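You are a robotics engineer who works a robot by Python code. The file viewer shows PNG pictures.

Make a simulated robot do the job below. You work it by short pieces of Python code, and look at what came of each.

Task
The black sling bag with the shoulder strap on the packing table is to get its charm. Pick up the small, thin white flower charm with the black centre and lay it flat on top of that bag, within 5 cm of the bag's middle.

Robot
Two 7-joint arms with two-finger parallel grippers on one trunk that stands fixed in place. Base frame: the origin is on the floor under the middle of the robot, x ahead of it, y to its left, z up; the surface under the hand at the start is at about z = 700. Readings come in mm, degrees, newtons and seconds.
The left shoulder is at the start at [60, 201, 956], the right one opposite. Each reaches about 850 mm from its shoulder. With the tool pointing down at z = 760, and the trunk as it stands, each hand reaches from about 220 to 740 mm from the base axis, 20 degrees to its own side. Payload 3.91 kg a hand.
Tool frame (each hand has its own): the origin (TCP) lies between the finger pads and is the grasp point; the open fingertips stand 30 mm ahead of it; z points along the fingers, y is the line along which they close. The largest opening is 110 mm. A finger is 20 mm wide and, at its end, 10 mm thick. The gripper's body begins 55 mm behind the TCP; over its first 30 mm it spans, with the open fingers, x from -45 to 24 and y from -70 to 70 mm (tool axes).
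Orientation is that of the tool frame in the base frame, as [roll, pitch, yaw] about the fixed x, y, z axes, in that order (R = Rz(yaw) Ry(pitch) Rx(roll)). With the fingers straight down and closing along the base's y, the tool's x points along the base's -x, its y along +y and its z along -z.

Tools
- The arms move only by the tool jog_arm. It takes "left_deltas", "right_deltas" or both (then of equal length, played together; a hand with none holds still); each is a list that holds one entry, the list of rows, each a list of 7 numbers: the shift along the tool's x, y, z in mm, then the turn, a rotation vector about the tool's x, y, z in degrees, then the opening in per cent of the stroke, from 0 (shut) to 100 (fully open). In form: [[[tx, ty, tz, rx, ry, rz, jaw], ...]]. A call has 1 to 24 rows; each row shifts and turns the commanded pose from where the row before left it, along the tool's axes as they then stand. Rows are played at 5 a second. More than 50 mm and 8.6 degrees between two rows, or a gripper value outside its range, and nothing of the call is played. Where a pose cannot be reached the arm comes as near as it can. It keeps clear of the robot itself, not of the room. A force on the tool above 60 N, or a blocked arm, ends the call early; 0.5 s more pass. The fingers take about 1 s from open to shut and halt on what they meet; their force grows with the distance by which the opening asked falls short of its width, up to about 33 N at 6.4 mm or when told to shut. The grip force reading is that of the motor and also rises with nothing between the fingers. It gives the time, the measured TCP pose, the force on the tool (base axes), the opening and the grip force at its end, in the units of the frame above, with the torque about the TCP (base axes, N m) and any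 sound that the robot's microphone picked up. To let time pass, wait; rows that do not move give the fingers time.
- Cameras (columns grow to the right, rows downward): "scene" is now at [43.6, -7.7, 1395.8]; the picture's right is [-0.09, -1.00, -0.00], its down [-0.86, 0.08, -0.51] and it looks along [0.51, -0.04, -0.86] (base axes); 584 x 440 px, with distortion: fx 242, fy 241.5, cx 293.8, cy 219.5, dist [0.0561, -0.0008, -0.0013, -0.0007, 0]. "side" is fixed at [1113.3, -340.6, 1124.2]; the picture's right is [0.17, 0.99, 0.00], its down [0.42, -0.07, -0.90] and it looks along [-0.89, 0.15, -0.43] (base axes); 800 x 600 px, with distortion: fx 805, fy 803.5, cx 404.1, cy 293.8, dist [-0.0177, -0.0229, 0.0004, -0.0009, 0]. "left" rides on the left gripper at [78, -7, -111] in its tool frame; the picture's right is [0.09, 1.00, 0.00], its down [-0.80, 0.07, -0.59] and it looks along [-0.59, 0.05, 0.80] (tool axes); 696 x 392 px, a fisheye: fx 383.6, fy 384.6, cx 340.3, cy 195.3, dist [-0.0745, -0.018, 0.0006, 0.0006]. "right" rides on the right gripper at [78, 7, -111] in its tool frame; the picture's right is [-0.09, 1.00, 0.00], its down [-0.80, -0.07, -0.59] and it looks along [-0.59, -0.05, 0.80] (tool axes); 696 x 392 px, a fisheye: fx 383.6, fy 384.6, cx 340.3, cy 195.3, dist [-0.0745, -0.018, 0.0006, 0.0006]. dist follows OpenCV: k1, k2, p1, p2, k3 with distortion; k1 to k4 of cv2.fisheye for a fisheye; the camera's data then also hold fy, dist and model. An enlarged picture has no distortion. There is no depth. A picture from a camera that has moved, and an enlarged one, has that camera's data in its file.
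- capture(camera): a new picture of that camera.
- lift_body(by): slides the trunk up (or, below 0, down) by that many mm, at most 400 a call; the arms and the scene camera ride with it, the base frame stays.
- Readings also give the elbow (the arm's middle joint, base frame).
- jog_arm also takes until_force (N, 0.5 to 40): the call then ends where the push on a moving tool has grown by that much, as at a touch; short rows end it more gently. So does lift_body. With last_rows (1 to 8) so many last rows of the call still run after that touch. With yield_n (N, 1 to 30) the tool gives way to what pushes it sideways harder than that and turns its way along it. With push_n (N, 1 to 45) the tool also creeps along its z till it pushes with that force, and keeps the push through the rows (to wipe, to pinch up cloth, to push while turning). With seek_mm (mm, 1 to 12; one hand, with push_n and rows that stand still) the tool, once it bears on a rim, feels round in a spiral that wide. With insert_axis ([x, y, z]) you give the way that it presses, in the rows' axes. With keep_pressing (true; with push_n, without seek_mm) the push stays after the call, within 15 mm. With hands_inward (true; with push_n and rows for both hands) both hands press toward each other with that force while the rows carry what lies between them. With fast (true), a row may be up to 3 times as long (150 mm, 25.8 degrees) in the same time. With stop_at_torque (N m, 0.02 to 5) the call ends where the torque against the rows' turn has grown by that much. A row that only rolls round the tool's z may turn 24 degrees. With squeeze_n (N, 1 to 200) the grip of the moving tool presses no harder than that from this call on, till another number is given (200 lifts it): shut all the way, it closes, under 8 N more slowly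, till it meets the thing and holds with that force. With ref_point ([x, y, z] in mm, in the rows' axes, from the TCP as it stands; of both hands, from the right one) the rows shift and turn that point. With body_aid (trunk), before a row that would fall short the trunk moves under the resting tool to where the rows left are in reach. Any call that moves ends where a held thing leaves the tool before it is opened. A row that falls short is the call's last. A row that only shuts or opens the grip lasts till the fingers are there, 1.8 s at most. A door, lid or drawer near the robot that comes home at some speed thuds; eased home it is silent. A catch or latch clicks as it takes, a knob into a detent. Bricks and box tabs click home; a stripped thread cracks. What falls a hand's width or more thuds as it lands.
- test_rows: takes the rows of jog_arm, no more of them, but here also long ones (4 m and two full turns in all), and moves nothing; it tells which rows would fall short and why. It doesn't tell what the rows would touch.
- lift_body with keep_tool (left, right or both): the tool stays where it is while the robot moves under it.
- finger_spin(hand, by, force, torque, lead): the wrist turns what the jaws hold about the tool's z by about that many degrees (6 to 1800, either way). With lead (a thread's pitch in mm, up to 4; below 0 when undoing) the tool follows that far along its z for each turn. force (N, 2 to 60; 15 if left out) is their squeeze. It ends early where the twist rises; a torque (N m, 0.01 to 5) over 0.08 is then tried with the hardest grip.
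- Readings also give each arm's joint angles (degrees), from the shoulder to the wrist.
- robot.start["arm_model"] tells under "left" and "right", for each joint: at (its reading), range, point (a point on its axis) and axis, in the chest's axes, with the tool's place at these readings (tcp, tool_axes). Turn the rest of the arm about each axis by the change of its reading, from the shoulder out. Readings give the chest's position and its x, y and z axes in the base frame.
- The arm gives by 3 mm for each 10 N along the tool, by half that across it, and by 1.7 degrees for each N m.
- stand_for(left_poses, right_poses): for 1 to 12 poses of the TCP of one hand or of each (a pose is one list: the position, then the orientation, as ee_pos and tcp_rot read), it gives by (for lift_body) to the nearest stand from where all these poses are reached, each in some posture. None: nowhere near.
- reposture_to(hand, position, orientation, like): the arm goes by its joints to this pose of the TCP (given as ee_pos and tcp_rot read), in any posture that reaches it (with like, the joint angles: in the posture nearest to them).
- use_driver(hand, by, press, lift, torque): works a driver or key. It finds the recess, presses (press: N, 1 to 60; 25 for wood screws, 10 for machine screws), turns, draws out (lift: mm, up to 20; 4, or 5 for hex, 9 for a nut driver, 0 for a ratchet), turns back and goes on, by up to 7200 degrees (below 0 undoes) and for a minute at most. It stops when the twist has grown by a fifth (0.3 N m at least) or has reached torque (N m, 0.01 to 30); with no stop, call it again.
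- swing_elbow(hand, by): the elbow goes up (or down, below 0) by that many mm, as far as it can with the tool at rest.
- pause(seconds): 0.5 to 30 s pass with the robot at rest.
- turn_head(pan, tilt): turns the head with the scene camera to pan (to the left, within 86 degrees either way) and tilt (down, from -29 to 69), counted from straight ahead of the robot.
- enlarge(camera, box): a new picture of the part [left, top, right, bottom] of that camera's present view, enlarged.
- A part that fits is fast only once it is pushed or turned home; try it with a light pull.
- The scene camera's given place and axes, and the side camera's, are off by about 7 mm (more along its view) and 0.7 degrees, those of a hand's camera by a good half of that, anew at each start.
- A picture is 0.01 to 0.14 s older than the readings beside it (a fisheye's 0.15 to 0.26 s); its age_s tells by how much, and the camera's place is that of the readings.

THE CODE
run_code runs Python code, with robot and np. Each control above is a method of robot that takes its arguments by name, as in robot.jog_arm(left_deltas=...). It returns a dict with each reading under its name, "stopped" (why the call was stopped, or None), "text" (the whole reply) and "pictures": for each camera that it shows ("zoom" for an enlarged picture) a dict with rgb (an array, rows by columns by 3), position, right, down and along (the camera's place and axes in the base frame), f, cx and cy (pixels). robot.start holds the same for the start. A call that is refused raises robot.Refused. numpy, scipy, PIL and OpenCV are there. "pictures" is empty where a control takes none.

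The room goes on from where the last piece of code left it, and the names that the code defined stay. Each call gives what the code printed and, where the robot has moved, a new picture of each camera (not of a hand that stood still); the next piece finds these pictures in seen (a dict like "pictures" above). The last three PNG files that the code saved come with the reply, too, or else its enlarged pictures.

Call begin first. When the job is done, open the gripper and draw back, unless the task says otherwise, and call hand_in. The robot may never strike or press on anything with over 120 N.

Request:
begin()

```text
The code runs in /workdir/runs/start0.
time_s: 0.0
left_ee_pos: [444.4, -22.4, 941.1]
left_tcp_rot: [179.9, -0.1, -180.0]
left_force: [0.4, -0.5, 0.2]
left_moment: [0.0, -0.01, 0.01]
left_gripper_width: 110.1
left_finger_force: 0.1
left_joint angles: [-37.6, 37.7, -2.8, 84.0, -15.4, 70.8, 41.9]
left_elbow: [224.3, 174.7, 1247.4]
right_ee_pos: [377.0, -413.2, 983.2]
right_tcp_rot: [179.9, -0.1, -180.0]
right_force: [0.0, 0.7, -0.2]
right_moment: [-0.02, 0.02, -0.02]
right_gripper_width: 110.1
right_finger_force: 0.1
right_joint angles: [-8.5, 5.5, -31.7, 93.6, -16.1, 74.2, -19.6]
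right_elbow: [94.2, -313.0, 1274.5]
trunk travel left (down, up): [-400.0, 190.0]
chest position: [1.8, -0.4, 956.1]
chest axes: [[1.0, -0.0002, -0.0016], [0.0002, 1.0, 0.001], [0.0016, -0.001, 1.0]]
head pan, tilt: [-5.0, 59.2]
at 0 s; pictures: scene, right, left, side
```

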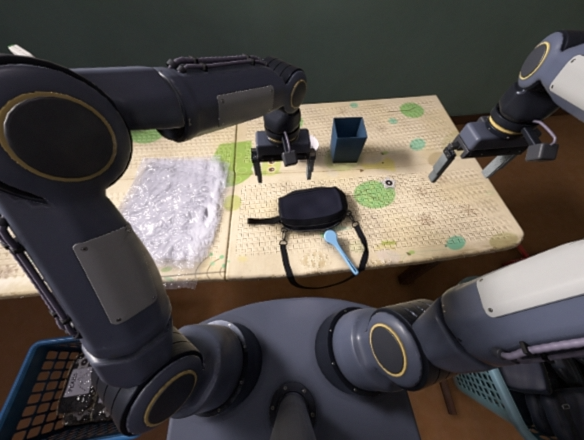

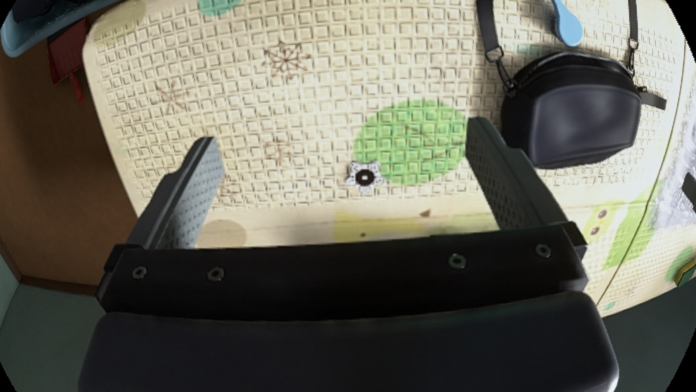

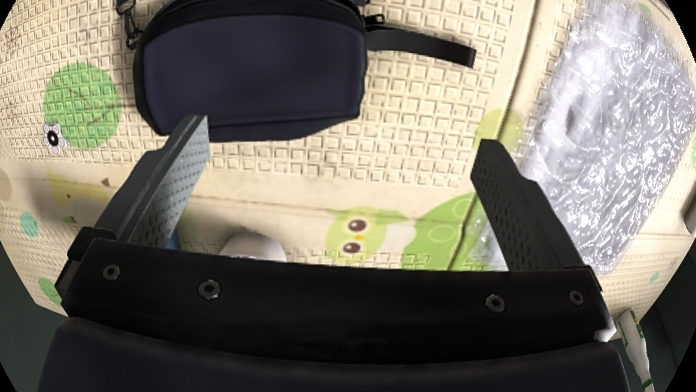

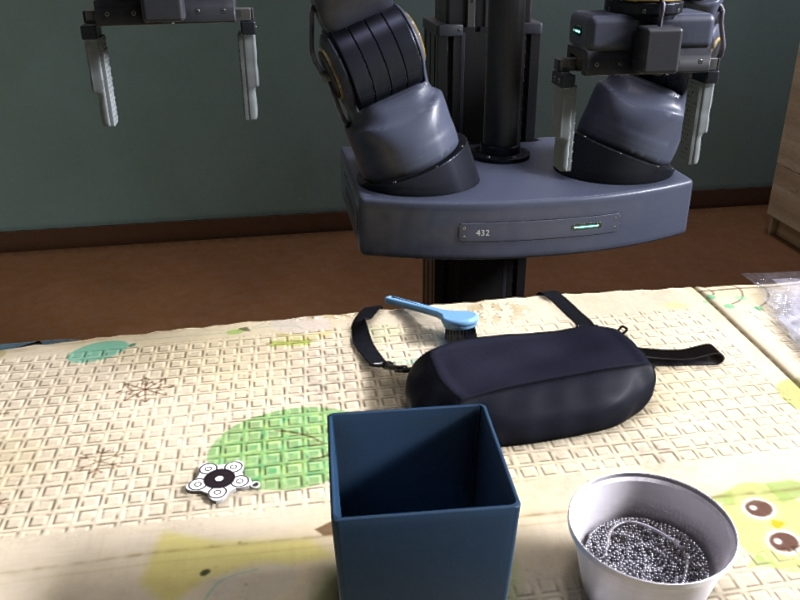

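```python
print(robot.start.keys())
for k,v in robot.start['pictures'].items(): print(k,{a:b for a,b in v.items() if a!='rgb'})
z1=robot.enlarge(camera='side',box=[170,440,280,520])
z2=robot.enlarge(camera='right',box=[325,145,405,210])
z3=robot.enlarge(camera='scene',box=[240,150,420,290])
for z in (z1,z2,z3): print(z['text']); print({a:b for a,b in z['pictures']['zoom'].items() if a!='rgb'}, z['pictures']['zoom']['rgb'].shape)
```

```text
dict_keys(['stopped', 'text', 'time_s', 'left_ee_pos', 'left_tcp_rot', 'left_force', 'left_moment', 'left_gripper_width', 'left_finger_force', 'left_joint angles', 'left_elbow', 'right_ee_pos', 'right_tcp_rot', 'right_force', 'right_moment', 'right_gripper_width', 'right_finger_force', 'right_joint angles', 'right_elbow', 'trunk travel left (down, up)', 'chest position', 'chest axes', 'head pan, tilt', 'pictures', 'arm_model'])
scene {'position': array([  43.6,   -7.7, 1395.8]), 'right': array([-8.810e-02, -9.961e-01, -8.000e-04]), 'down': array([-0.8565,  0.0762, -0.5104]), 'along': array([ 0.5085, -0.0443, -0.8599]), 'f': 242.0, 'cx': 293.8, 'cy': 219.5, 'fy': 241.5, 'dist': array([ 0.0561, -0.0008, -0.0013, -0.0007,  0.    ]), 'model': 'radial', 'age_s': 0.051}
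right {'position': array([ 298.8, -406.5, 1093.8]), 'right': array([0.0883, 0.9961, 0.0024]), 'down': array([ 0.8008, -0.0724,  0.5945]), 'along': array([ 0.5924, -0.0505, -0.8041]), 'f': 383.6, 'cx': 340.3, 'cy': 195.3, 'fy': 384.6, 'dist': array([-0.0745, -0.018 ,  0.0006,  0.0006]), 'model': 'fisheye', 'age_s': 0.228}
left {'position': array([ 365.8,  -30.4, 1055. ]), 'right': array([-0.0875,  0.9961,  0.002 ]), 'down': array([0.8013, 0.0692, 0.5942]), 'along': array([ 0.5917,  0.0536, -0.8043]), 'f': 383.6, 'cx': 340.3, 'cy': 195.3, 'fy': 384.6, 'dist': array([-0.0745, -0.018 ,  0.0006,  0.0006]), 'model': 'fisheye', 'age_s': 0.228}
side {'position': array([1113.3, -340.6, 1124.2]), 'right': array([0.1672, 0.9859, 0.    ]), 'down': array([ 0.4226, -0.0717, -0.9035]), 'along': array([-0.8908,  0.151 , -0.4286]), 'f': 805.0, 'cx': 404.1, 'cy': 293.8, 'fy': 803.5, 'dist': array([-0.0177, -0.0229,  0.0004, -0.0009,  0.    ]), 'model': 'radial', 'age_s': 0.046}
7.24 times; it has an f, cx and cy of its own
{'position': array([1113.3, -340.6, 1124.2]), 'right': array([0.1672, 0.9859, 0.    ]), 'down': array([ 0.4226, -0.0717, -0.9035]), 'along': array([-0.8908,  0.151 , -0.4286]), 'f': 5829.3, 'cx': 1698.9, 'cy': -1052.7, 'age_s': 0.046} (602, 800, 3)
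6.77 times; it has an f, cx and cy of its own
{'position': array([ 298.8, -406.5, 1093.8]), 'right': array([0.0883, 0.9961, 0.0024]), 'down': array([ 0.8008, -0.0724,  0.5945]), 'along': array([ 0.5924, -0.0505, -0.8041]), 'f': 2596.4, 'cx': 176.8, 'cy': 470.2, 'age_s': 0.228} (696, 696, 3)
3.17 times; it has an f, cx and cy of its own
{'position': array([  43.6,   -7.7, 1395.8]), 'right': array([-8.810e-02, -9.961e-01, -8.000e-04]), 'down': array([-0.8565,  0.0762, -0.5104]), 'along': array([ 0.5085, -0.0443, -0.8599]), 'f': 768.3, 'cx': 179.4, 'cy': 219.5, 'age_s': 0.051} (443, 584, 3)
at 0 s; pictures: 002_zoom.png, 003_zoom.png, 004_zoom.png
```

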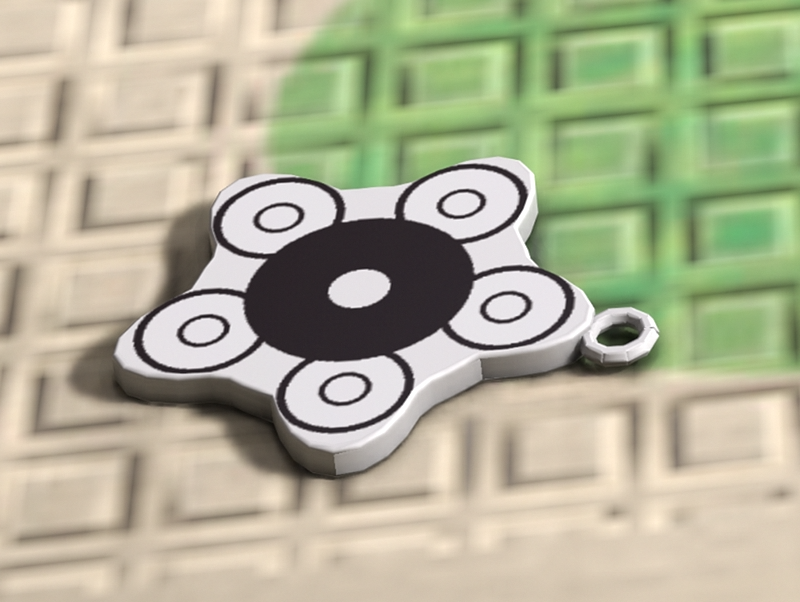

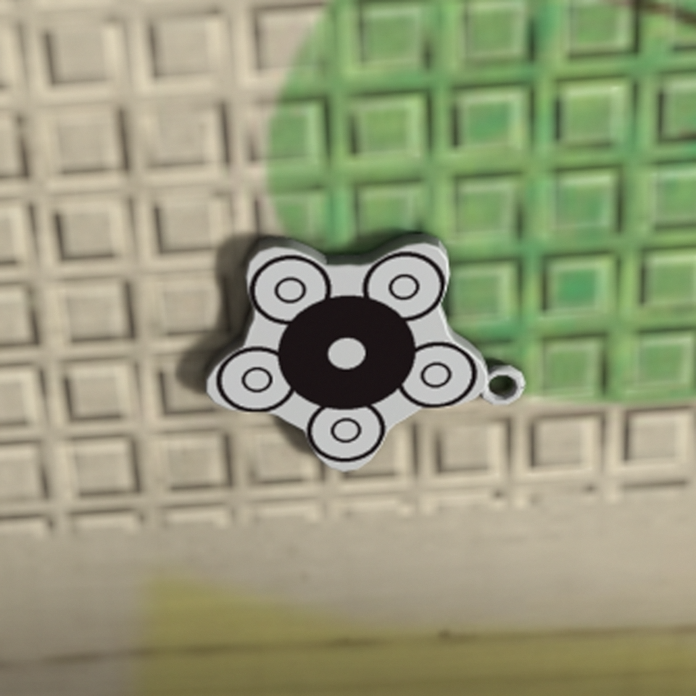

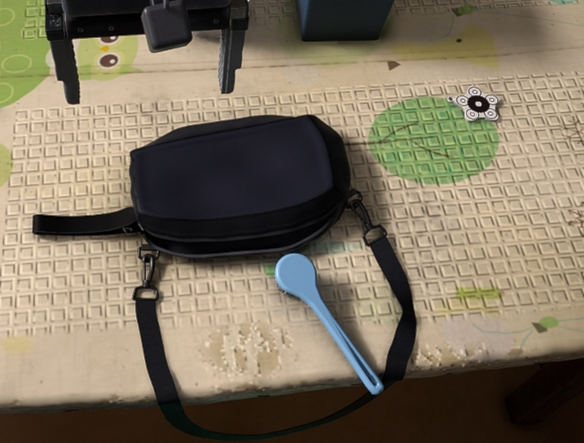

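```python
import cv2
from scipy.spatial.transform import Rotation as Rot
from PIL import Image
np.set_printoptions(precision=1,suppress=True)
def ray(p,u,v):
    fx=p['f'];fy=p.get('fy',fx)
    K=np.array([[fx,0,p['cx']],[0,fy,p['cy']],[0,0,1.]])
    pt=np.array([[[u,v]]],float)
    if p.get('model')=='fisheye': x,y=cv2.fisheye.undistortPoints(pt,K,np.array(p['dist']))[0,0]
    elif p.get('model')=='radial': x,y=cv2.undistortPoints(pt,K,np.array(p['dist']))[0,0]
    else: x,y=(u-p['cx'])/fx,(v-p['cy'])/fy
    d=x*p['right']+y*p['down']+p['along']
    return np.array(p['position'],float),d/np.linalg.norm(d)
def onz(p,u,v,z):
    o,d=ray(p,u,v); return o+d*(z-o[2])/d[2]
def tri(rs):
    A=sum(np.eye(3)-np.outer(d,d) for o,d in rs); b=sum((np.eye(3)-np.outer(d,d))@o for o,d in rs)
    X=np.linalg.solve(A,b); return X,[round(float(np.linalg.norm(np.cross(X-o,d))),1) for o,d in rs]
def proj(p,X):
    X=np.array(X,float)-p['position']; c=np.array([X@p['right'],X@p['down'],X@p['along']])
    fx=p['f'];fy=p.get('fy',fx);K=np.array([[fx,0,p['cx']],[0,fy,p['cy']],[0,0,1.]])
    if p.get('model')=='fisheye': return cv2.fisheye.projectPoints(c.reshape(1,1,3),np.zeros(3),np.zeros(3),K,np.array(p['dist']))[0][0,0]
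    return cv2.projectPoints(c.reshape(1,1,3),np.zeros(3),np.zeros(3),K,np.array(p.get('dist',np.zeros(5))))[0][0,0]
Z1,Z2,Z3=[z['pictures']['zoom'] for z in (z1,z2,z3)]
S=robot.start['pictures']
rs=[ray(Z1,359,288),ray(Z2,347,353),ray(Z3,478,104),ray(S['left'],53.5,137)]
print(tri(rs)); print(tri(rs[:2])); print(tri([rs[1],rs[3]]))
for z in (700,704,708):
    print(z,[onz(Z1,359,288,z),onz(Z2,347,353,z),onz(Z3,478,104,z),onz(S['left'],53.5,137,z)])
for uv in [(255,240),(440,240),(490,378),(345,470),(208,385),(503,383),(347,264),(246,327),(455,318),(292,425),(402,420)]: print(uv,onz(Z2,*uv,704))
# bag top corners
print('bag')
print(tri([ray(S['side'],435,350),ray(Z3,333,200),ray(S['left'],146,45)]))
print(tri([ray(S['side'],452,394),ray(Z3,305,118),ray(S['left'],158,120)]))
print(tri([ray(S['side'],649,362),ray(Z3,135,152),ray(S['left'],357,100)]))
```

```text
(array([ 564.9, -398.8,  706. ]), [2.6, 3.2, 8.4, 5.6])
(array([ 563.1, -399.8,  703.4]), [1.7, 1.7])
(array([ 559.1, -398. ,  707.6]), [0.8, 0.8])
700 [array([ 558.7, -402. ,  700. ]), array([ 565.2, -397.9,  700. ]), array([ 579.1, -401. ,  700. ]), array([ 562.3, -405.5,  700. ])]
704 [array([ 563.9, -401.4,  704. ]), array([ 562.5, -398. ,  704. ]), array([ 576.1, -398.8,  704. ]), array([ 560.1, -401.3,  704. ])]
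708 [array([ 569.2, -400.8,  708. ]), array([ 559.8, -398.1,  708. ]), array([ 573. , -396.5,  708. ]), array([ 557.9, -397. ,  708. ])]
(255, 240) [ 537.2 -412.9  704. ]
(440, 240) [ 540.1 -380.6  704. ]
(490, 378) [ 570.3 -372.4  704. ]
(345, 470) [ 588.8 -399.7  704. ]
(208, 385) [ 567.2 -423.6  704. ]
(503, 383) [ 571.6 -370.   704. ]
(347, 264) [ 543.6 -397.1  704. ]
(246, 327) [ 555.3 -415.8  704. ]
(455, 318) [ 556.7 -378.4  704. ]
(292, 425) [ 577.6 -408.9  704. ]
(402, 420) [ 578.3 -388.7  704. ]
bag
(array([ 441.9, -198.9,  739.6]), [2.8, 1.3, 3.7])
(array([ 529.6, -193.4,  744.4]), [5.9, 13.6, 10.1])
(array([502.5,  -3. , 743.1]), [2.5, 10.3, 10.6])
at 0 s; pictures: none, as the robot has not moved
```

```python
print('bin',tri([ray(S['side'],328,413),ray(S['scene'],366,137)]),tri([ray(S['side'],332,517),ray(S['scene'],362,117)]),tri([ray(S['side'],485,405),ray(S['scene'],336,138)]))
last=robot.start
def pose(h,r=None):
    r=r or last
    return np.array(r[h+'_ee_pos'],float),Rot.from_euler('xyz',r[h+'_tcp_rot'],degrees=True)
def down(yaw): return Rot.from_euler('z',yaw,degrees=True)*Rot.from_euler('xyz',[180,0,180],degrees=True)
def mkrows(h,P,R,jaw,step=30,rstep=6,n=None):
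    p0,R0=pose(h); P=np.array(P,float); R=R0 if R is None else R
    rv=(R0.inv()*R).as_rotvec()
    n=n or int(max(1,np.ceil(np.linalg.norm(P-p0)/step),np.ceil(np.degrees(np.linalg.norm(rv))/rstep)))
    rows=[];Rc=R0
    for i in range(n):
        t=Rc.inv().apply((P-p0)/n); rows.append([*map(float,t),*map(float,np.degrees(rv/n)),float(jaw)]); Rc=Rc*Rot.from_rotvec(rv/n)
    return rows
def show(r,h):
    print(r['time_s'],'stopped:',r['stopped'],h,r[h+'_ee_pos'],r[h+'_tcp_rot'],'F',r[h+'_force'],'M',r[h+'_moment'],'w',r[h+'_gripper_width'],'ff',r[h+'_finger_force'])
def move(h,P,R,jaw,step=30,rstep=6,n=None,**kw):
    global last
    rows=mkrows(h,P,R,jaw,step,rstep,n)
    last=robot.jog_arm(**{h+'_deltas':[rows]},**kw); show(last,h); return last
print(robot.test_rows(left_deltas=[mkrows('left',[430,230,960],down(0),100)])['text'])
print(robot.test_rows(right_deltas=[mkrows('right',[562,-399,830],down(14),100)])['text'])
r=move('left',[430,230,960],down(0),100); print(r['text'])
r=move('right',[562,-399,830],down(14),70,step=25); print(r['text'])
```

```text
bin (array([ 677. , -311.5,  831.3]), [4.9, 4.9]) (array([ 776.9, -318.9,  832.6]), [3.6, 3.6]) (array([ 681.9, -209.7,  830.5]), [3.6, 3.6])
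every row is in reach
every row is in reach
3.0 stopped: None left [430.8, 229.2, 960.0] [179.9, -0.1, -180.0] F [-0.4, 0.8, -0.8] M [-0.02, 0.01, 0.0] w 110.1 ff 0.0
time_s: 3.0
left_ee_pos: [430.8, 229.2, 960.0]
left_tcp_rot: [179.9, -0.1, -180.0]
left_force: [-0.4, 0.8, -0.8]
left_moment: [-0.02, 0.01, 0.0]
left_gripper_width: 110.1
left_finger_force: 0.0
left_joint angles: [-15.9, 14.7, -10.7, 98.1, -18.4, 70.4, 12.2]
left_elbow: [141.0, 293.3, 1270.7]
right_ee_pos: [376.5, -413.7, 982.9]
right_tcp_rot: [179.9, -0.2, -180.0]
right_force: [0.6, 0.2, -0.2]
right_moment: [0.01, 0.0, 0.02]
right_gripper_width: 110.1
right_finger_force: 0.1
right_joint angles: [-8.4, 5.6, -31.7, 93.5, -16.0, 74.3, -19.6]
right_elbow: [93.3, -308.4, 1274.3]
left joints allow a turn about the tool's z of: [190.0, -230.0]
trunk travel left (down, up): [-400.0, 190.0]
chest position: [1.6, -0.7, 955.1]
chest axes: [[1.0, 0.0, -0.0014], [0.0, 1.0, 0.0003], [0.0014, -0.0003, 1.0]]
head pan, tilt: [-5.0, 59.2]
6.0 stopped: None right [561.9, -399.7, 830.6] [179.9, 0.1, -166.3] F [0.8, -0.5, 0.3] M [0.02, -0.01, 0.0] w 76.9 ff 0.0
time_s: 6.0
left_ee_pos: [430.9, 229.3, 960.1]
left_tcp_rot: [179.9, -0.1, -180.0]
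left_force: [-0.3, 0.5, 0.4]
left_moment: [0.0, 0.0, -0.03]
left_gripper_width: 110.1
left_finger_force: 0.1
left_joint angles: [-15.9, 14.6, -10.7, 98.2, -18.4, 70.4, 12.2]
left_elbow: [140.9, 291.7, 1269.4]
right_ee_pos: [561.9, -399.7, 830.6]
right_tcp_rot: [179.9, 0.1, -166.3]
right_force: [0.8, -0.5, 0.3]
right_moment: [0.02, -0.01, 0.0]
right_gripper_width: 76.9
right_finger_force: 0.0
right_joint angles: [5.0, 44.5, -23.3, 66.7, -2.8, 63.7, -33.8]
right_elbow: [296.6, -302.6, 1175.6]
right joints allow a turn about the tool's z of: [230.0, -160.0]
trunk travel left (down, up): [-400.0, 190.0]
chest position: [1.5, -0.3, 955.0]
chest axes: [[1.0, 0.0, -0.002], [0.0, 1.0, 0.0003], [0.002, -0.0003, 1.0]]
head pan, tilt: [-5.0, 59.2]
at 6 s; pictures: scene, right, left, side
```

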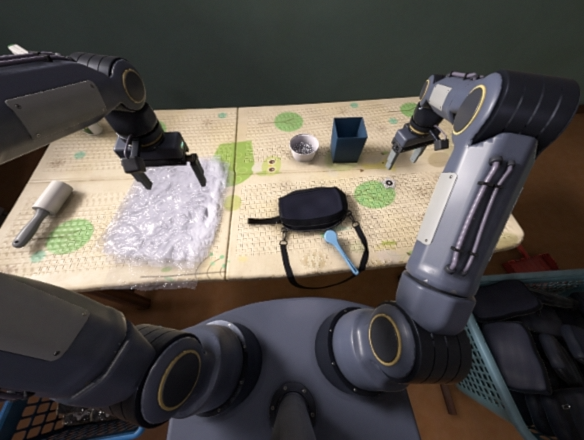

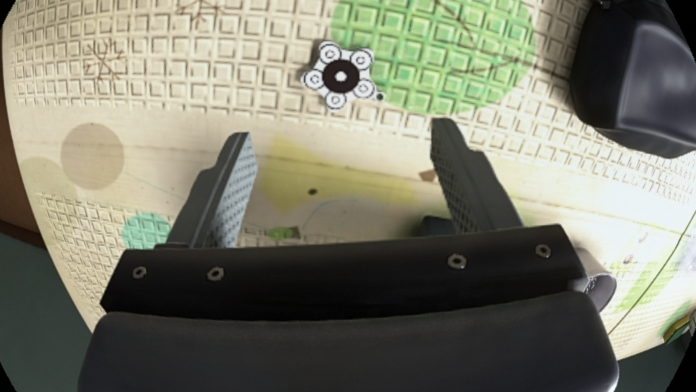

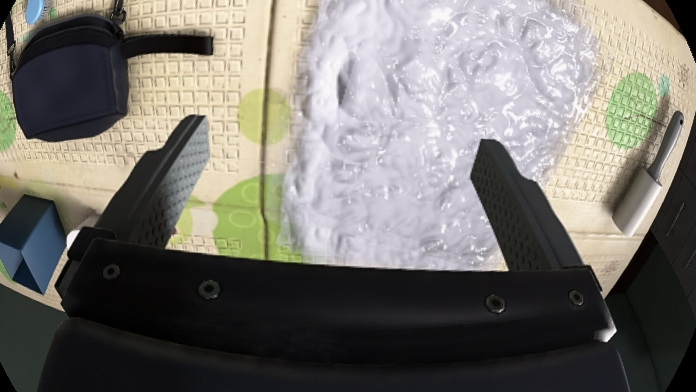

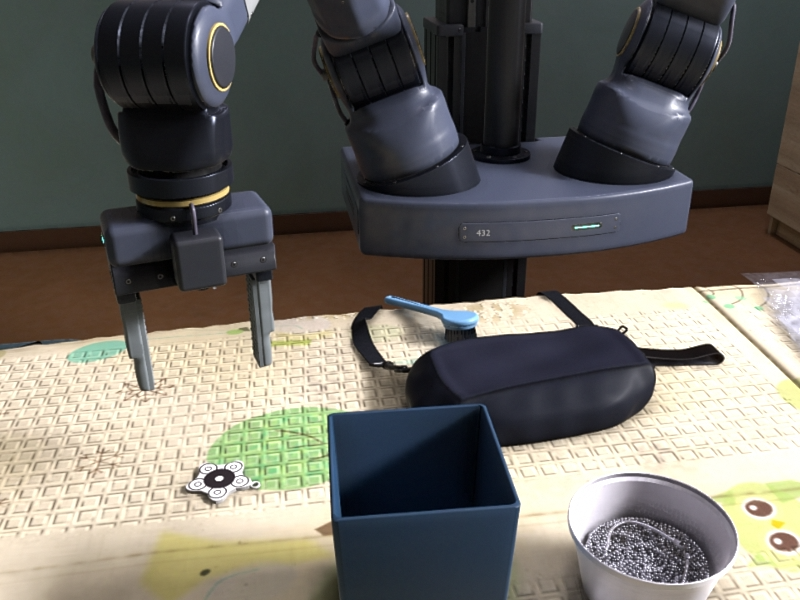

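```python
A=robot.enlarge(camera='right',box=[285,25,400,125])['pictures']['zoom']
B=robot.enlarge(camera='side',box=[390,300,680,460])['pictures']['zoom']
r=move('right',[562,-399,765],down(14),70,step=15)
robot.pause(seconds=0.5)
C=robot.enlarge(camera='right',box=[230,40,460,190])['pictures']['zoom']
```

```text
7.5 stopped: None right [560.4, -397.0, 765.4] [-179.9, 0.2, -165.9] F [0.6, -0.4, -0.8] M [0.02, 0.01, 0.0] w 76.9 ff 0.1
at 8 s; pictures: scene, right, side, 010_zoom.png, 011_zoom.png, 014_zoom.png
```

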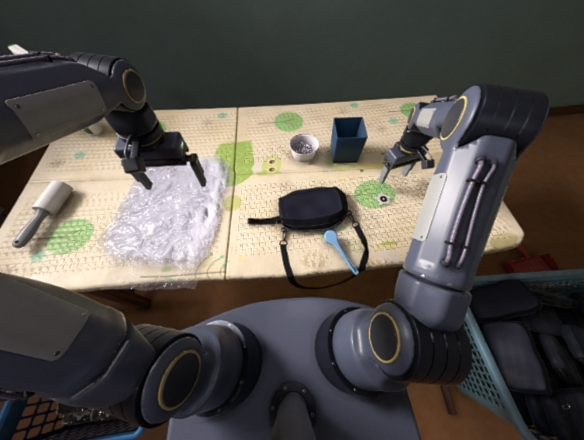

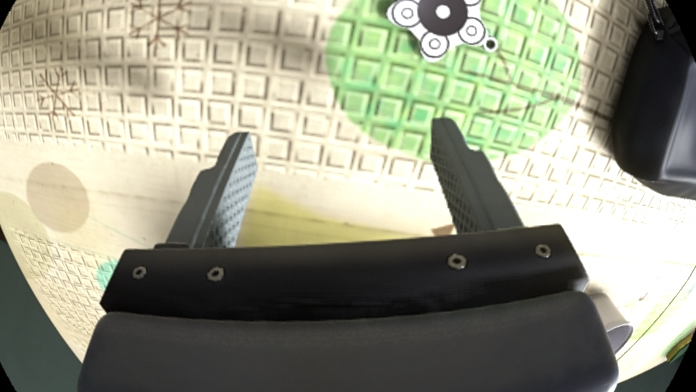

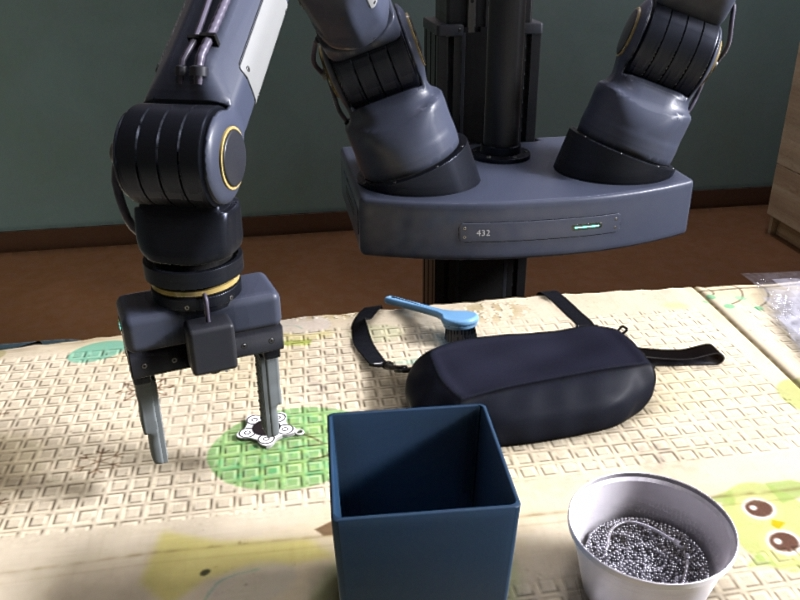

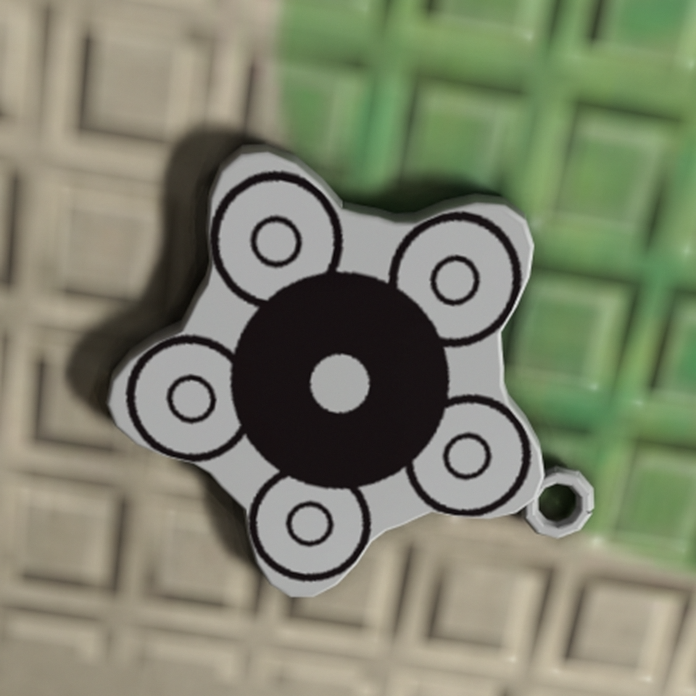

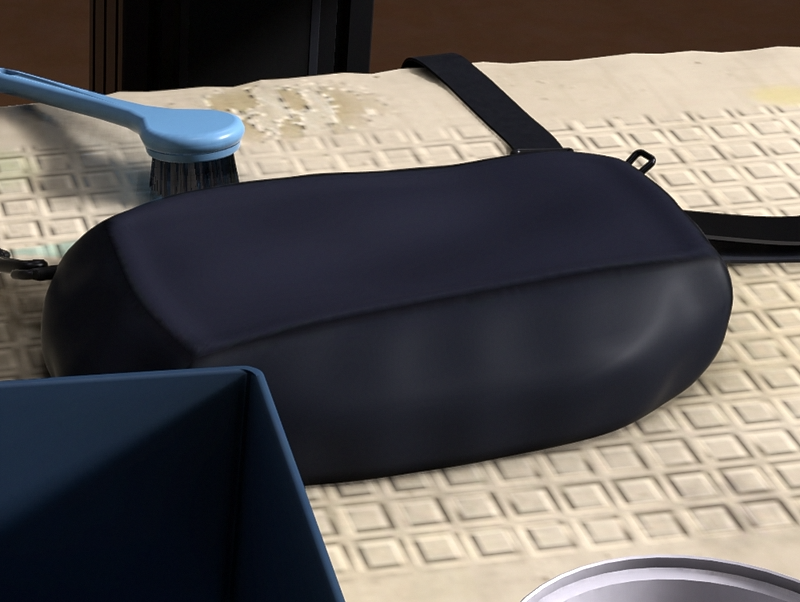

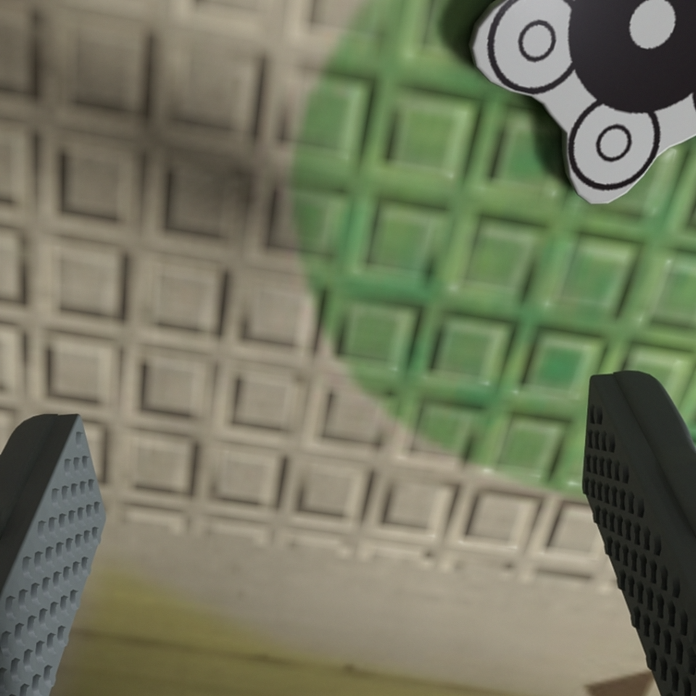

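```python
p1=dict(seen)
print('now',onz(p1['right'],442.5,12,705))
print('before',onz(A,340,383,705), tri([ray(A,340,383),ray(Z2,347,353)]), tri([ray(A,340,383),ray(Z2,347,353),ray(Z1,359,288),ray(S['left'],53.5,137)]))
r=move('right',[560,-397,800],down(14),70,step=15)
c=onz(p1['right'],442.5,12,705)
r=move('right',[c[0],c[1],800],down(14),70,step=15)
print(r['text'])
last=robot.pause(seconds=2)
pr=robot.capture(camera='right')['pictures']['right']
u,v=proj(pr,c)
D=robot.enlarge(camera='right',box=[int(u-65),max(0,int(v-60)),int(u+65),int(v+60)])['pictures']['zoom']
u,v=proj(S['side'],c)
E=robot.enlarge(camera='side',box=[int(u-65),int(v-48),int(u+65),int(v+48)])['pictures']['zoom']
```

```text
now [ 498.9 -359.9  705. ]
before [ 563.4 -398.1  705. ] (array([ 564.9, -397.9,  700.4]), [0.0, 0.0]) (array([ 562.2, -399.7,  704.1]), [2.1, 1.6, 2.2, 2.6])
9.1 stopped: None right [560.5, -398.5, 801.0] [179.9, -0.3, -165.8] F [-0.1, 0.7, 0.3] M [-0.01, -0.01, -0.02] w 76.9 ff 0.1
10.6 stopped: None right [498.7, -360.0, 799.2] [-179.8, 0.4, -165.7] F [-1.0, 1.0, 0.1] M [-0.03, 0.0, -0.01] w 76.9 ff 0.1
time_s: 10.6
left_ee_pos: [430.9, 229.3, 960.1]
left_tcp_rot: [179.9, -0.1, -180.0]
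left_force: [0.0, 0.5, 0.3]
left_moment: [-0.02, -0.03, 0.03]
left_gripper_width: 110.1
left_finger_force: 0.1
left_joint angles: [-15.9, 14.6, -10.6, 98.1, -18.4, 70.6, 12.2]
left_elbow: [140.9, 291.7, 1269.4]
right_ee_pos: [498.7, -360.0, 799.2]
right_tcp_rot: [-179.8, 0.4, -165.7]
right_force: [-1.0, 1.0, 0.1]
right_moment: [-0.03, 0.0, -0.01]
right_gripper_width: 76.9
right_finger_force: 0.1
right_joint angles: [-0.7, 37.9, -26.1, 88.4, -4.0, 49.2, -31.2]
right_elbow: [268.3, -291.1, 1205.7]
right joints allow a turn about the tool's z of: [250.0, -170.0]
trunk travel left (down, up): [-400.0, 190.0]
chest position: [2.0, -0.2, 955.4]
chest axes: [[1.0, 0.0, -0.0019], [0.0, 1.0, 0.0002], [0.0019, -0.0002, 1.0]]
head pan, tilt: [-5.0, 59.2]
at 13 s; pictures: scene, right, side, 020_zoom.png, 021_zoom.png
```

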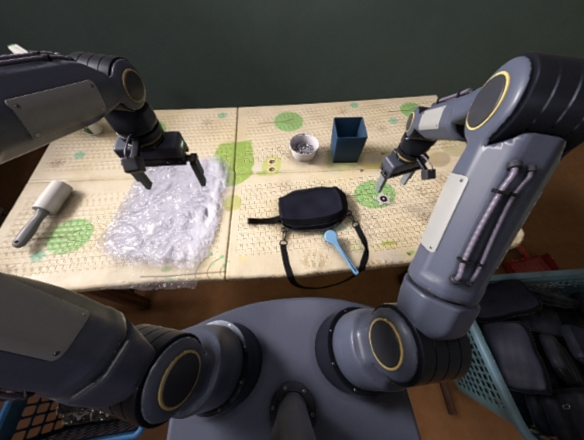

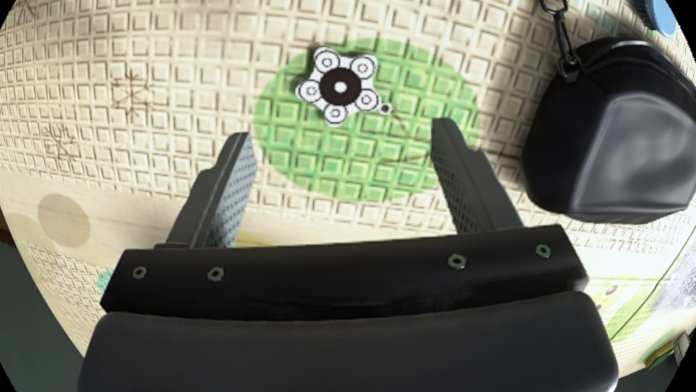

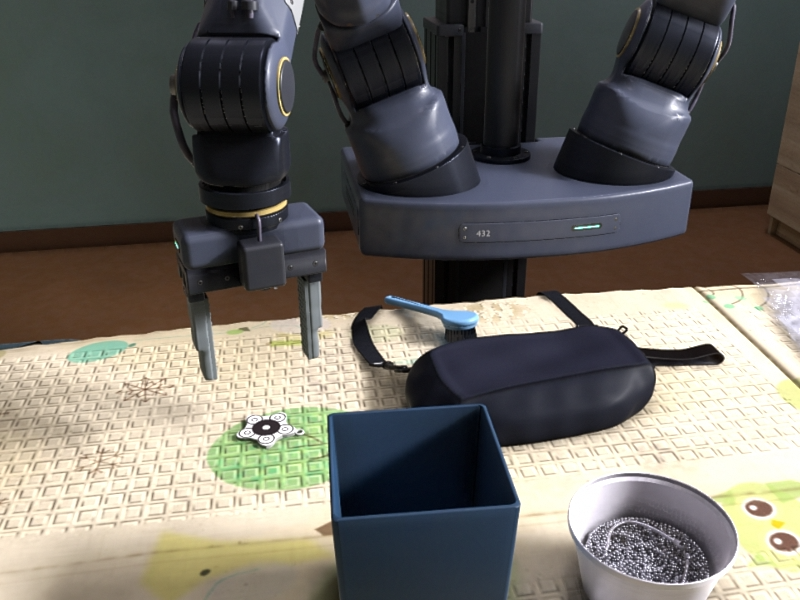

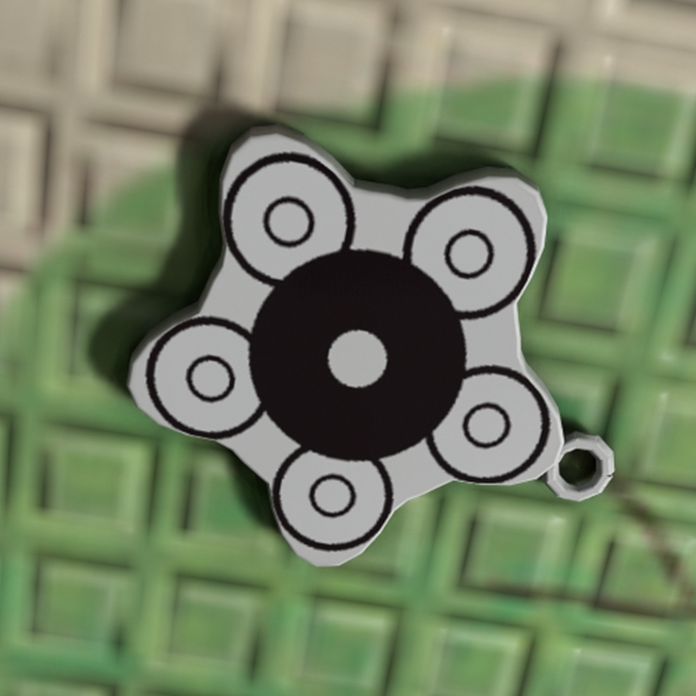

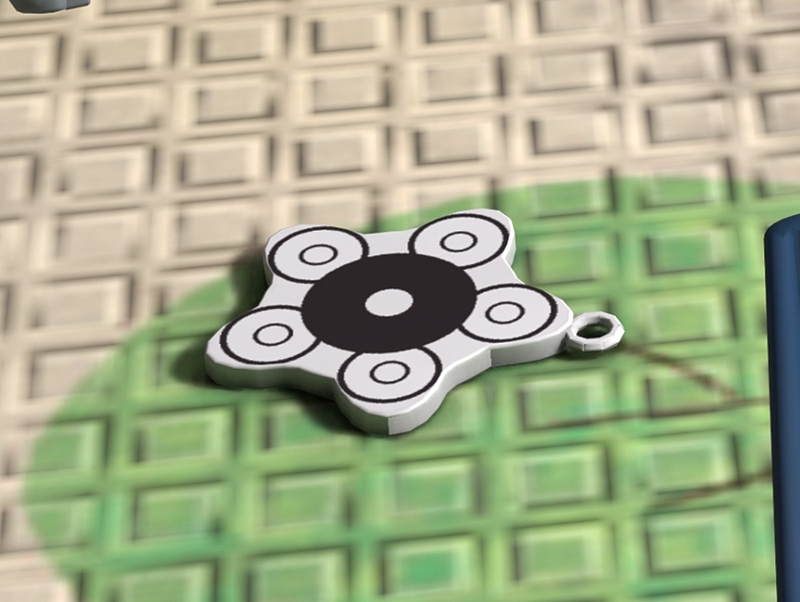

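```python
print(tri([ray(D,357,358),ray(E,388,302)]),tri([ray(D,357,358),ray(p1['right'],442.5,12)]))
c=onz(D,357,358,704); print(c,onz(E,388,302,704))
for uv in [(289,221),(469,253),(486,425),(332,496),(211,378),(579,467),(130,378),(520,322),(544,230),(562,440)]:
    q=onz(D,*uv,704)-c; print(uv,q,round(np.linalg.norm(q),1),round(np.degrees(np.arctan2(q[1],q[0])),1))
r=move('right',[c[0],c[1],755],down(14),70,step=12)
last=robot.pause(seconds=0.5)
F=robot.enlarge(camera='right',box=[220,50,470,190])['pictures']['zoom']
G=robot.enlarge(camera='side',box=[180,360,350,480])['pictures']['zoom']
```

```text
(array([ 497. , -361. ,  704.3]), [1.5, 1.5]) (array([ 499.1, -358.8,  699.6]), [0.5, 0.5])
[ 497.1 -359.4  704. ] [ 496.8 -362.5  704. ]
(289, 221) [-13.9  -9.7   0. ] 17.0 -145.0
(469, 253) [-13.6  10.2   0. ] 17.0 143.1
(486, 425) [ 5.5 16.   0. ] 17.0 71.1
(332, 496) [17.1 -0.3  0. ] 17.1 -0.8
(211, 378) [  5.  -16.1   0. ] 16.8 -72.8
(579, 467) [ 8.8 27.9  0. ] 29.2 72.4
(130, 378) [  6.4 -25.2   0. ] 26.0 -75.7
(520, 322) [-7.  17.4  0. ] 18.7 111.9
(544, 230) [-17.4  17.8   0. ] 24.9 134.3
(562, 440) [ 5.9 25.2  0. ] 25.8 76.8
13.8 stopped: None right [497.1, -359.0, 754.2] [180.0, -0.2, -166.3] F [-0.1, 0.3, -0.2] M [-0.01, -0.03, -0.04] w 76.9 ff 0.1
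at 14 s; pictures: scene, right, side, 025_zoom.png, 026_zoom.png
```

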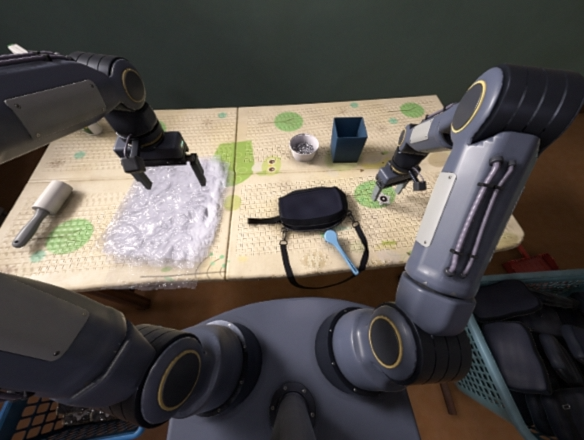

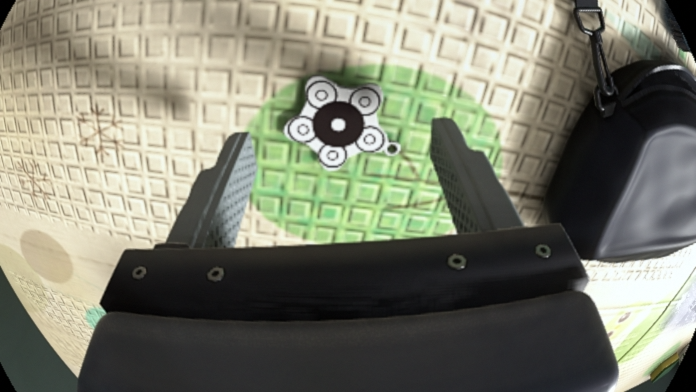

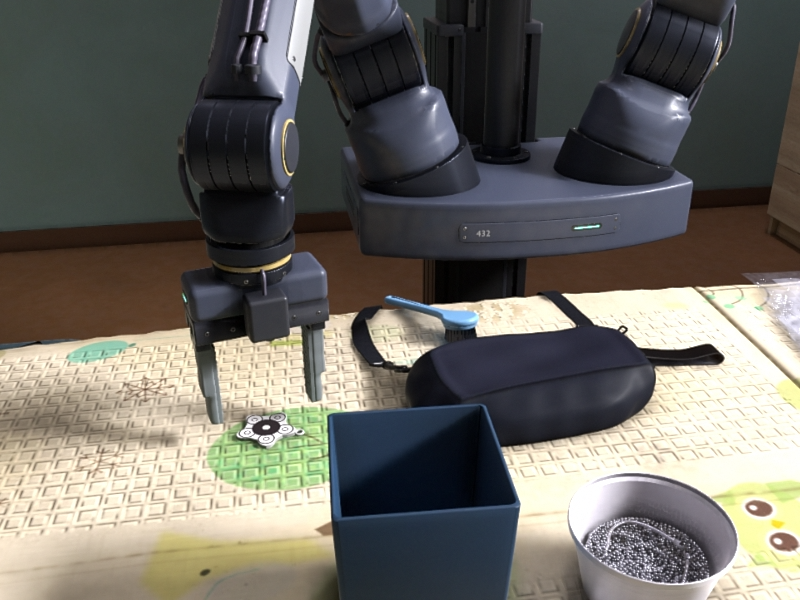

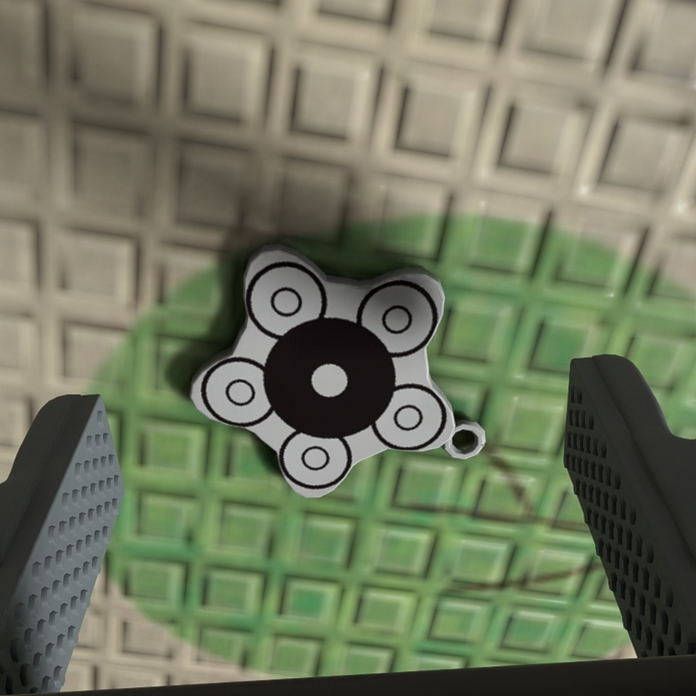

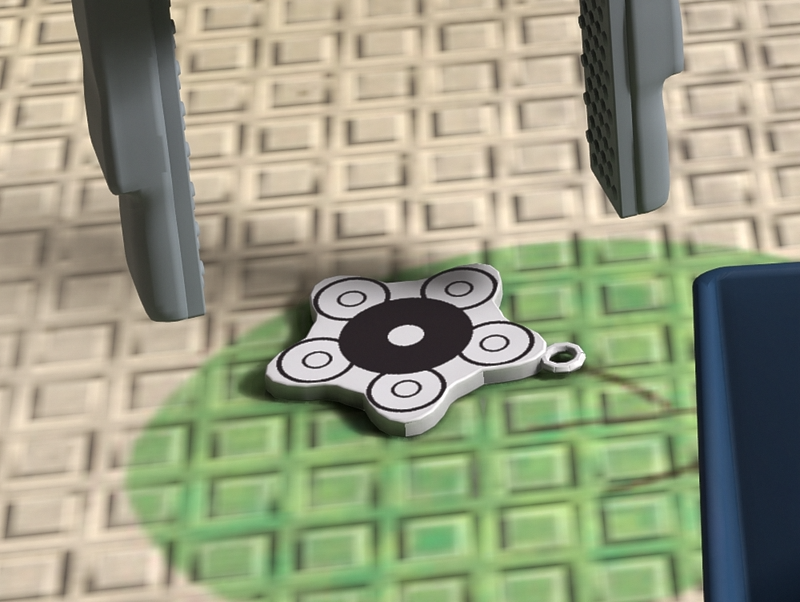

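```python
p,R=pose('right')
for uv in [(98,395),(123,480),(570,360),(565,462)]:
    print(uv,R.inv().apply(onz(F,*uv,p[2]-30)-p))
c2=onz(F,329,380,704); print(c2, R.inv().apply(c2-p), tri([ray(F,329,380),ray(D,357,358),ray(p1['right'],442.5,12)]))
r=move('right',[c2[0],c2[1],740],down(17),66,step=6)
last=robot.pause(seconds=0.5)
F=robot.enlarge(camera='right',box=[220,70,470,210])['pictures']['zoom']
G=robot.enlarge(camera='side',box=[180,360,350,480])['pictures']['zoom']
```

```text
(98, 395) [ 11.5 -37.6  30.1]
(123, 480) [ -4.9 -37.1  30.1]
(570, 360) [10.9 38.9 30. ]
(565, 462) [-8.  39.1 29.9]
[ 496.6 -359.9  704. ] [ 0.8 -0.7 50.6] (array([ 498.9, -359.1,  699.6]), [0.6, 0.3, 0.8])
15.2 stopped: None right [496.6, -360.7, 739.8] [179.9, -0.2, -163.3] F [-0.5, 0.0, 0.2] M [-0.01, -0.01, 0.01] w 73.0 ff 0.0
at 16 s; pictures: scene, right, side, 030_zoom.png, 031_zoom.png
```

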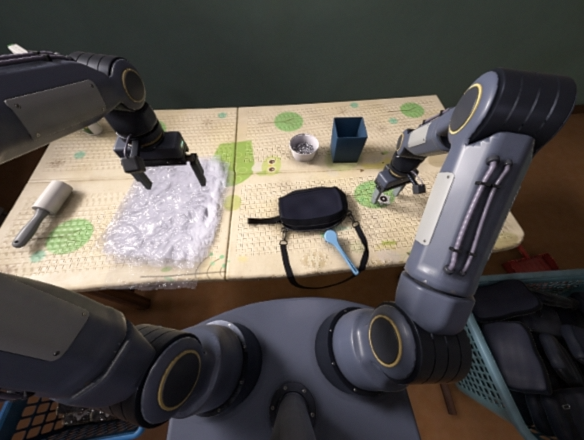

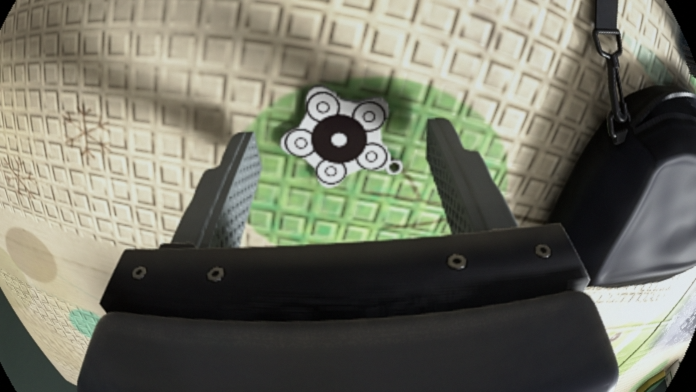

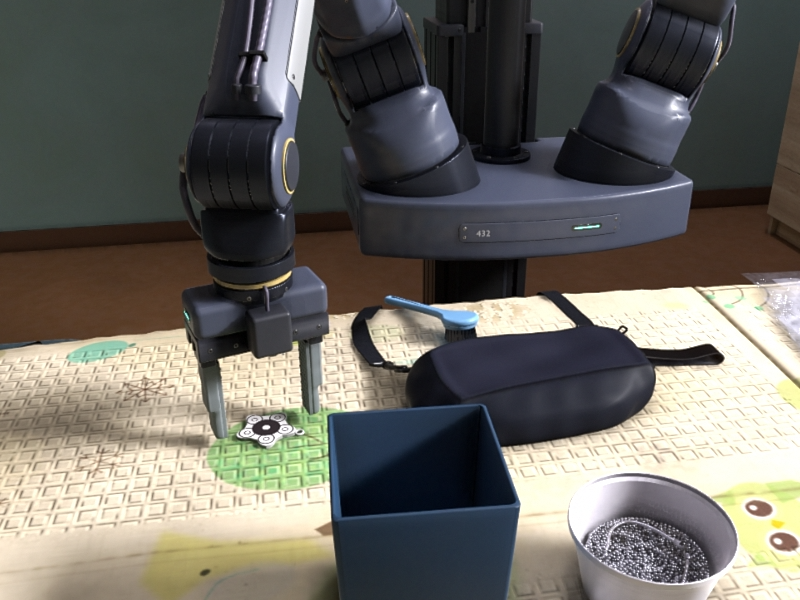

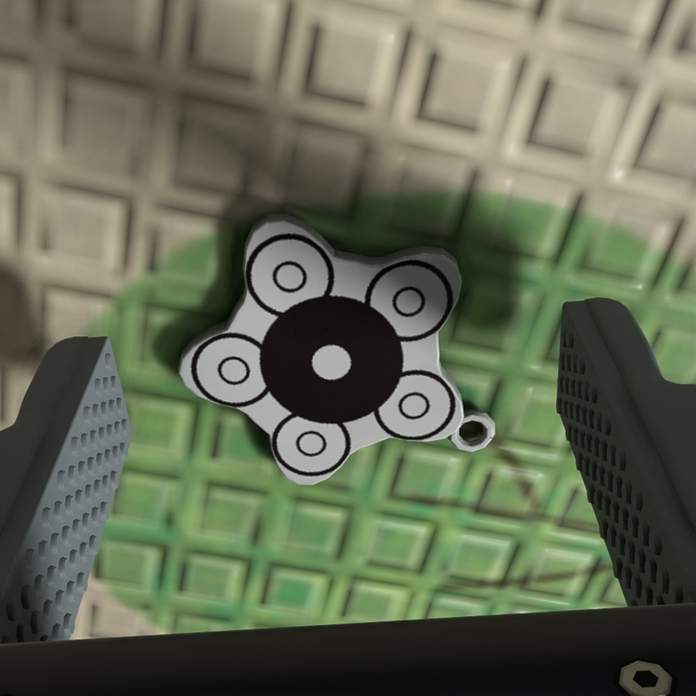

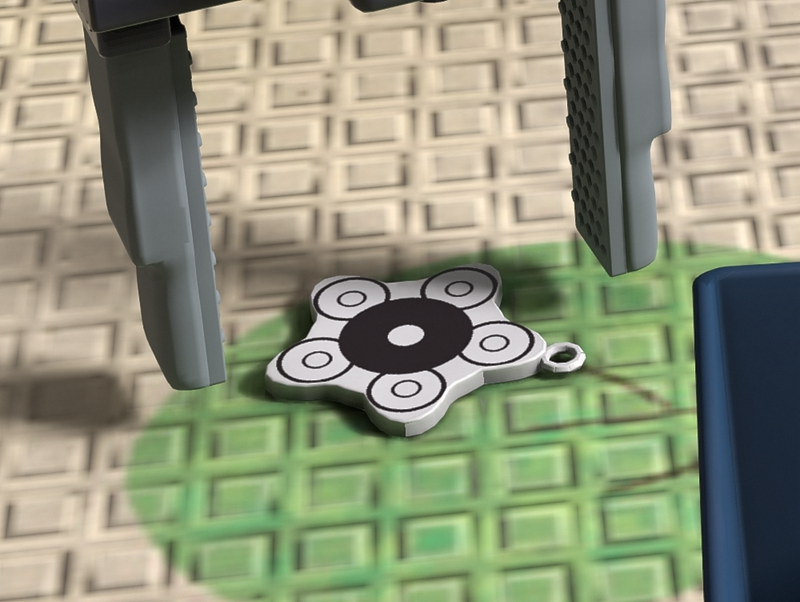

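```python
p,R=pose('right')
print(R.inv().apply(onz(F,331,362,704)-p))
last=robot.jog_arm(right_deltas=[[[-0.7,-0.5,2,0,0,0,66]]*2+[[0,0,1,0,0,0,66]]*14],until_force=3)
show(last,'right'); print(last['text'][:300])
last=robot.pause(seconds=0.6); show(last,'right')
F=robot.enlarge(camera='right',box=[220,70,470,210])['pictures']['zoom']
G=robot.enlarge(camera='side',box=[180,360,350,480])['pictures']['zoom']
```

```text
[-0.6  1.1 36. ]
18.5 stopped: stopped in row 11 (right hand): the force on the tool changed by as much as was asked; the commanded pose now lies on the row's line, as far along as the tool got right [498.1, -361.9, 730.0] [179.9, -0.2, -163.3] F [-0.2, -0.1, 0.0] M [-0.03, -0.02, 0.02] w 73.0 ff 0.1
time_s: 18.5
left_ee_pos: [430.9, 229.3, 960.0]
left_tcp_rot: [179.9, -0.1, -180.0]
left_force: [0.0, -0.1, -0.4]
left_moment: [0.0, 0.01, 0.01]
left_gripper_width: 110.1
left_finger_force: 0.0
left_joint angles: [-15.9, 14.6, -10.6, 98.1, -18.4, 70.5, 12.2]
left_elbow: [140.9, 291.7, 1269.4]
right_
19.1 stopped: None right [498.2, -361.9, 730.0] [179.9, -0.2, -163.3] F [-0.3, -1.0, 0.4] M [-0.01, 0.01, 0.03] w 73.0 ff 0.2
at 19 s; pictures: scene, right, side, 035_zoom.png, 036_zoom.png
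```

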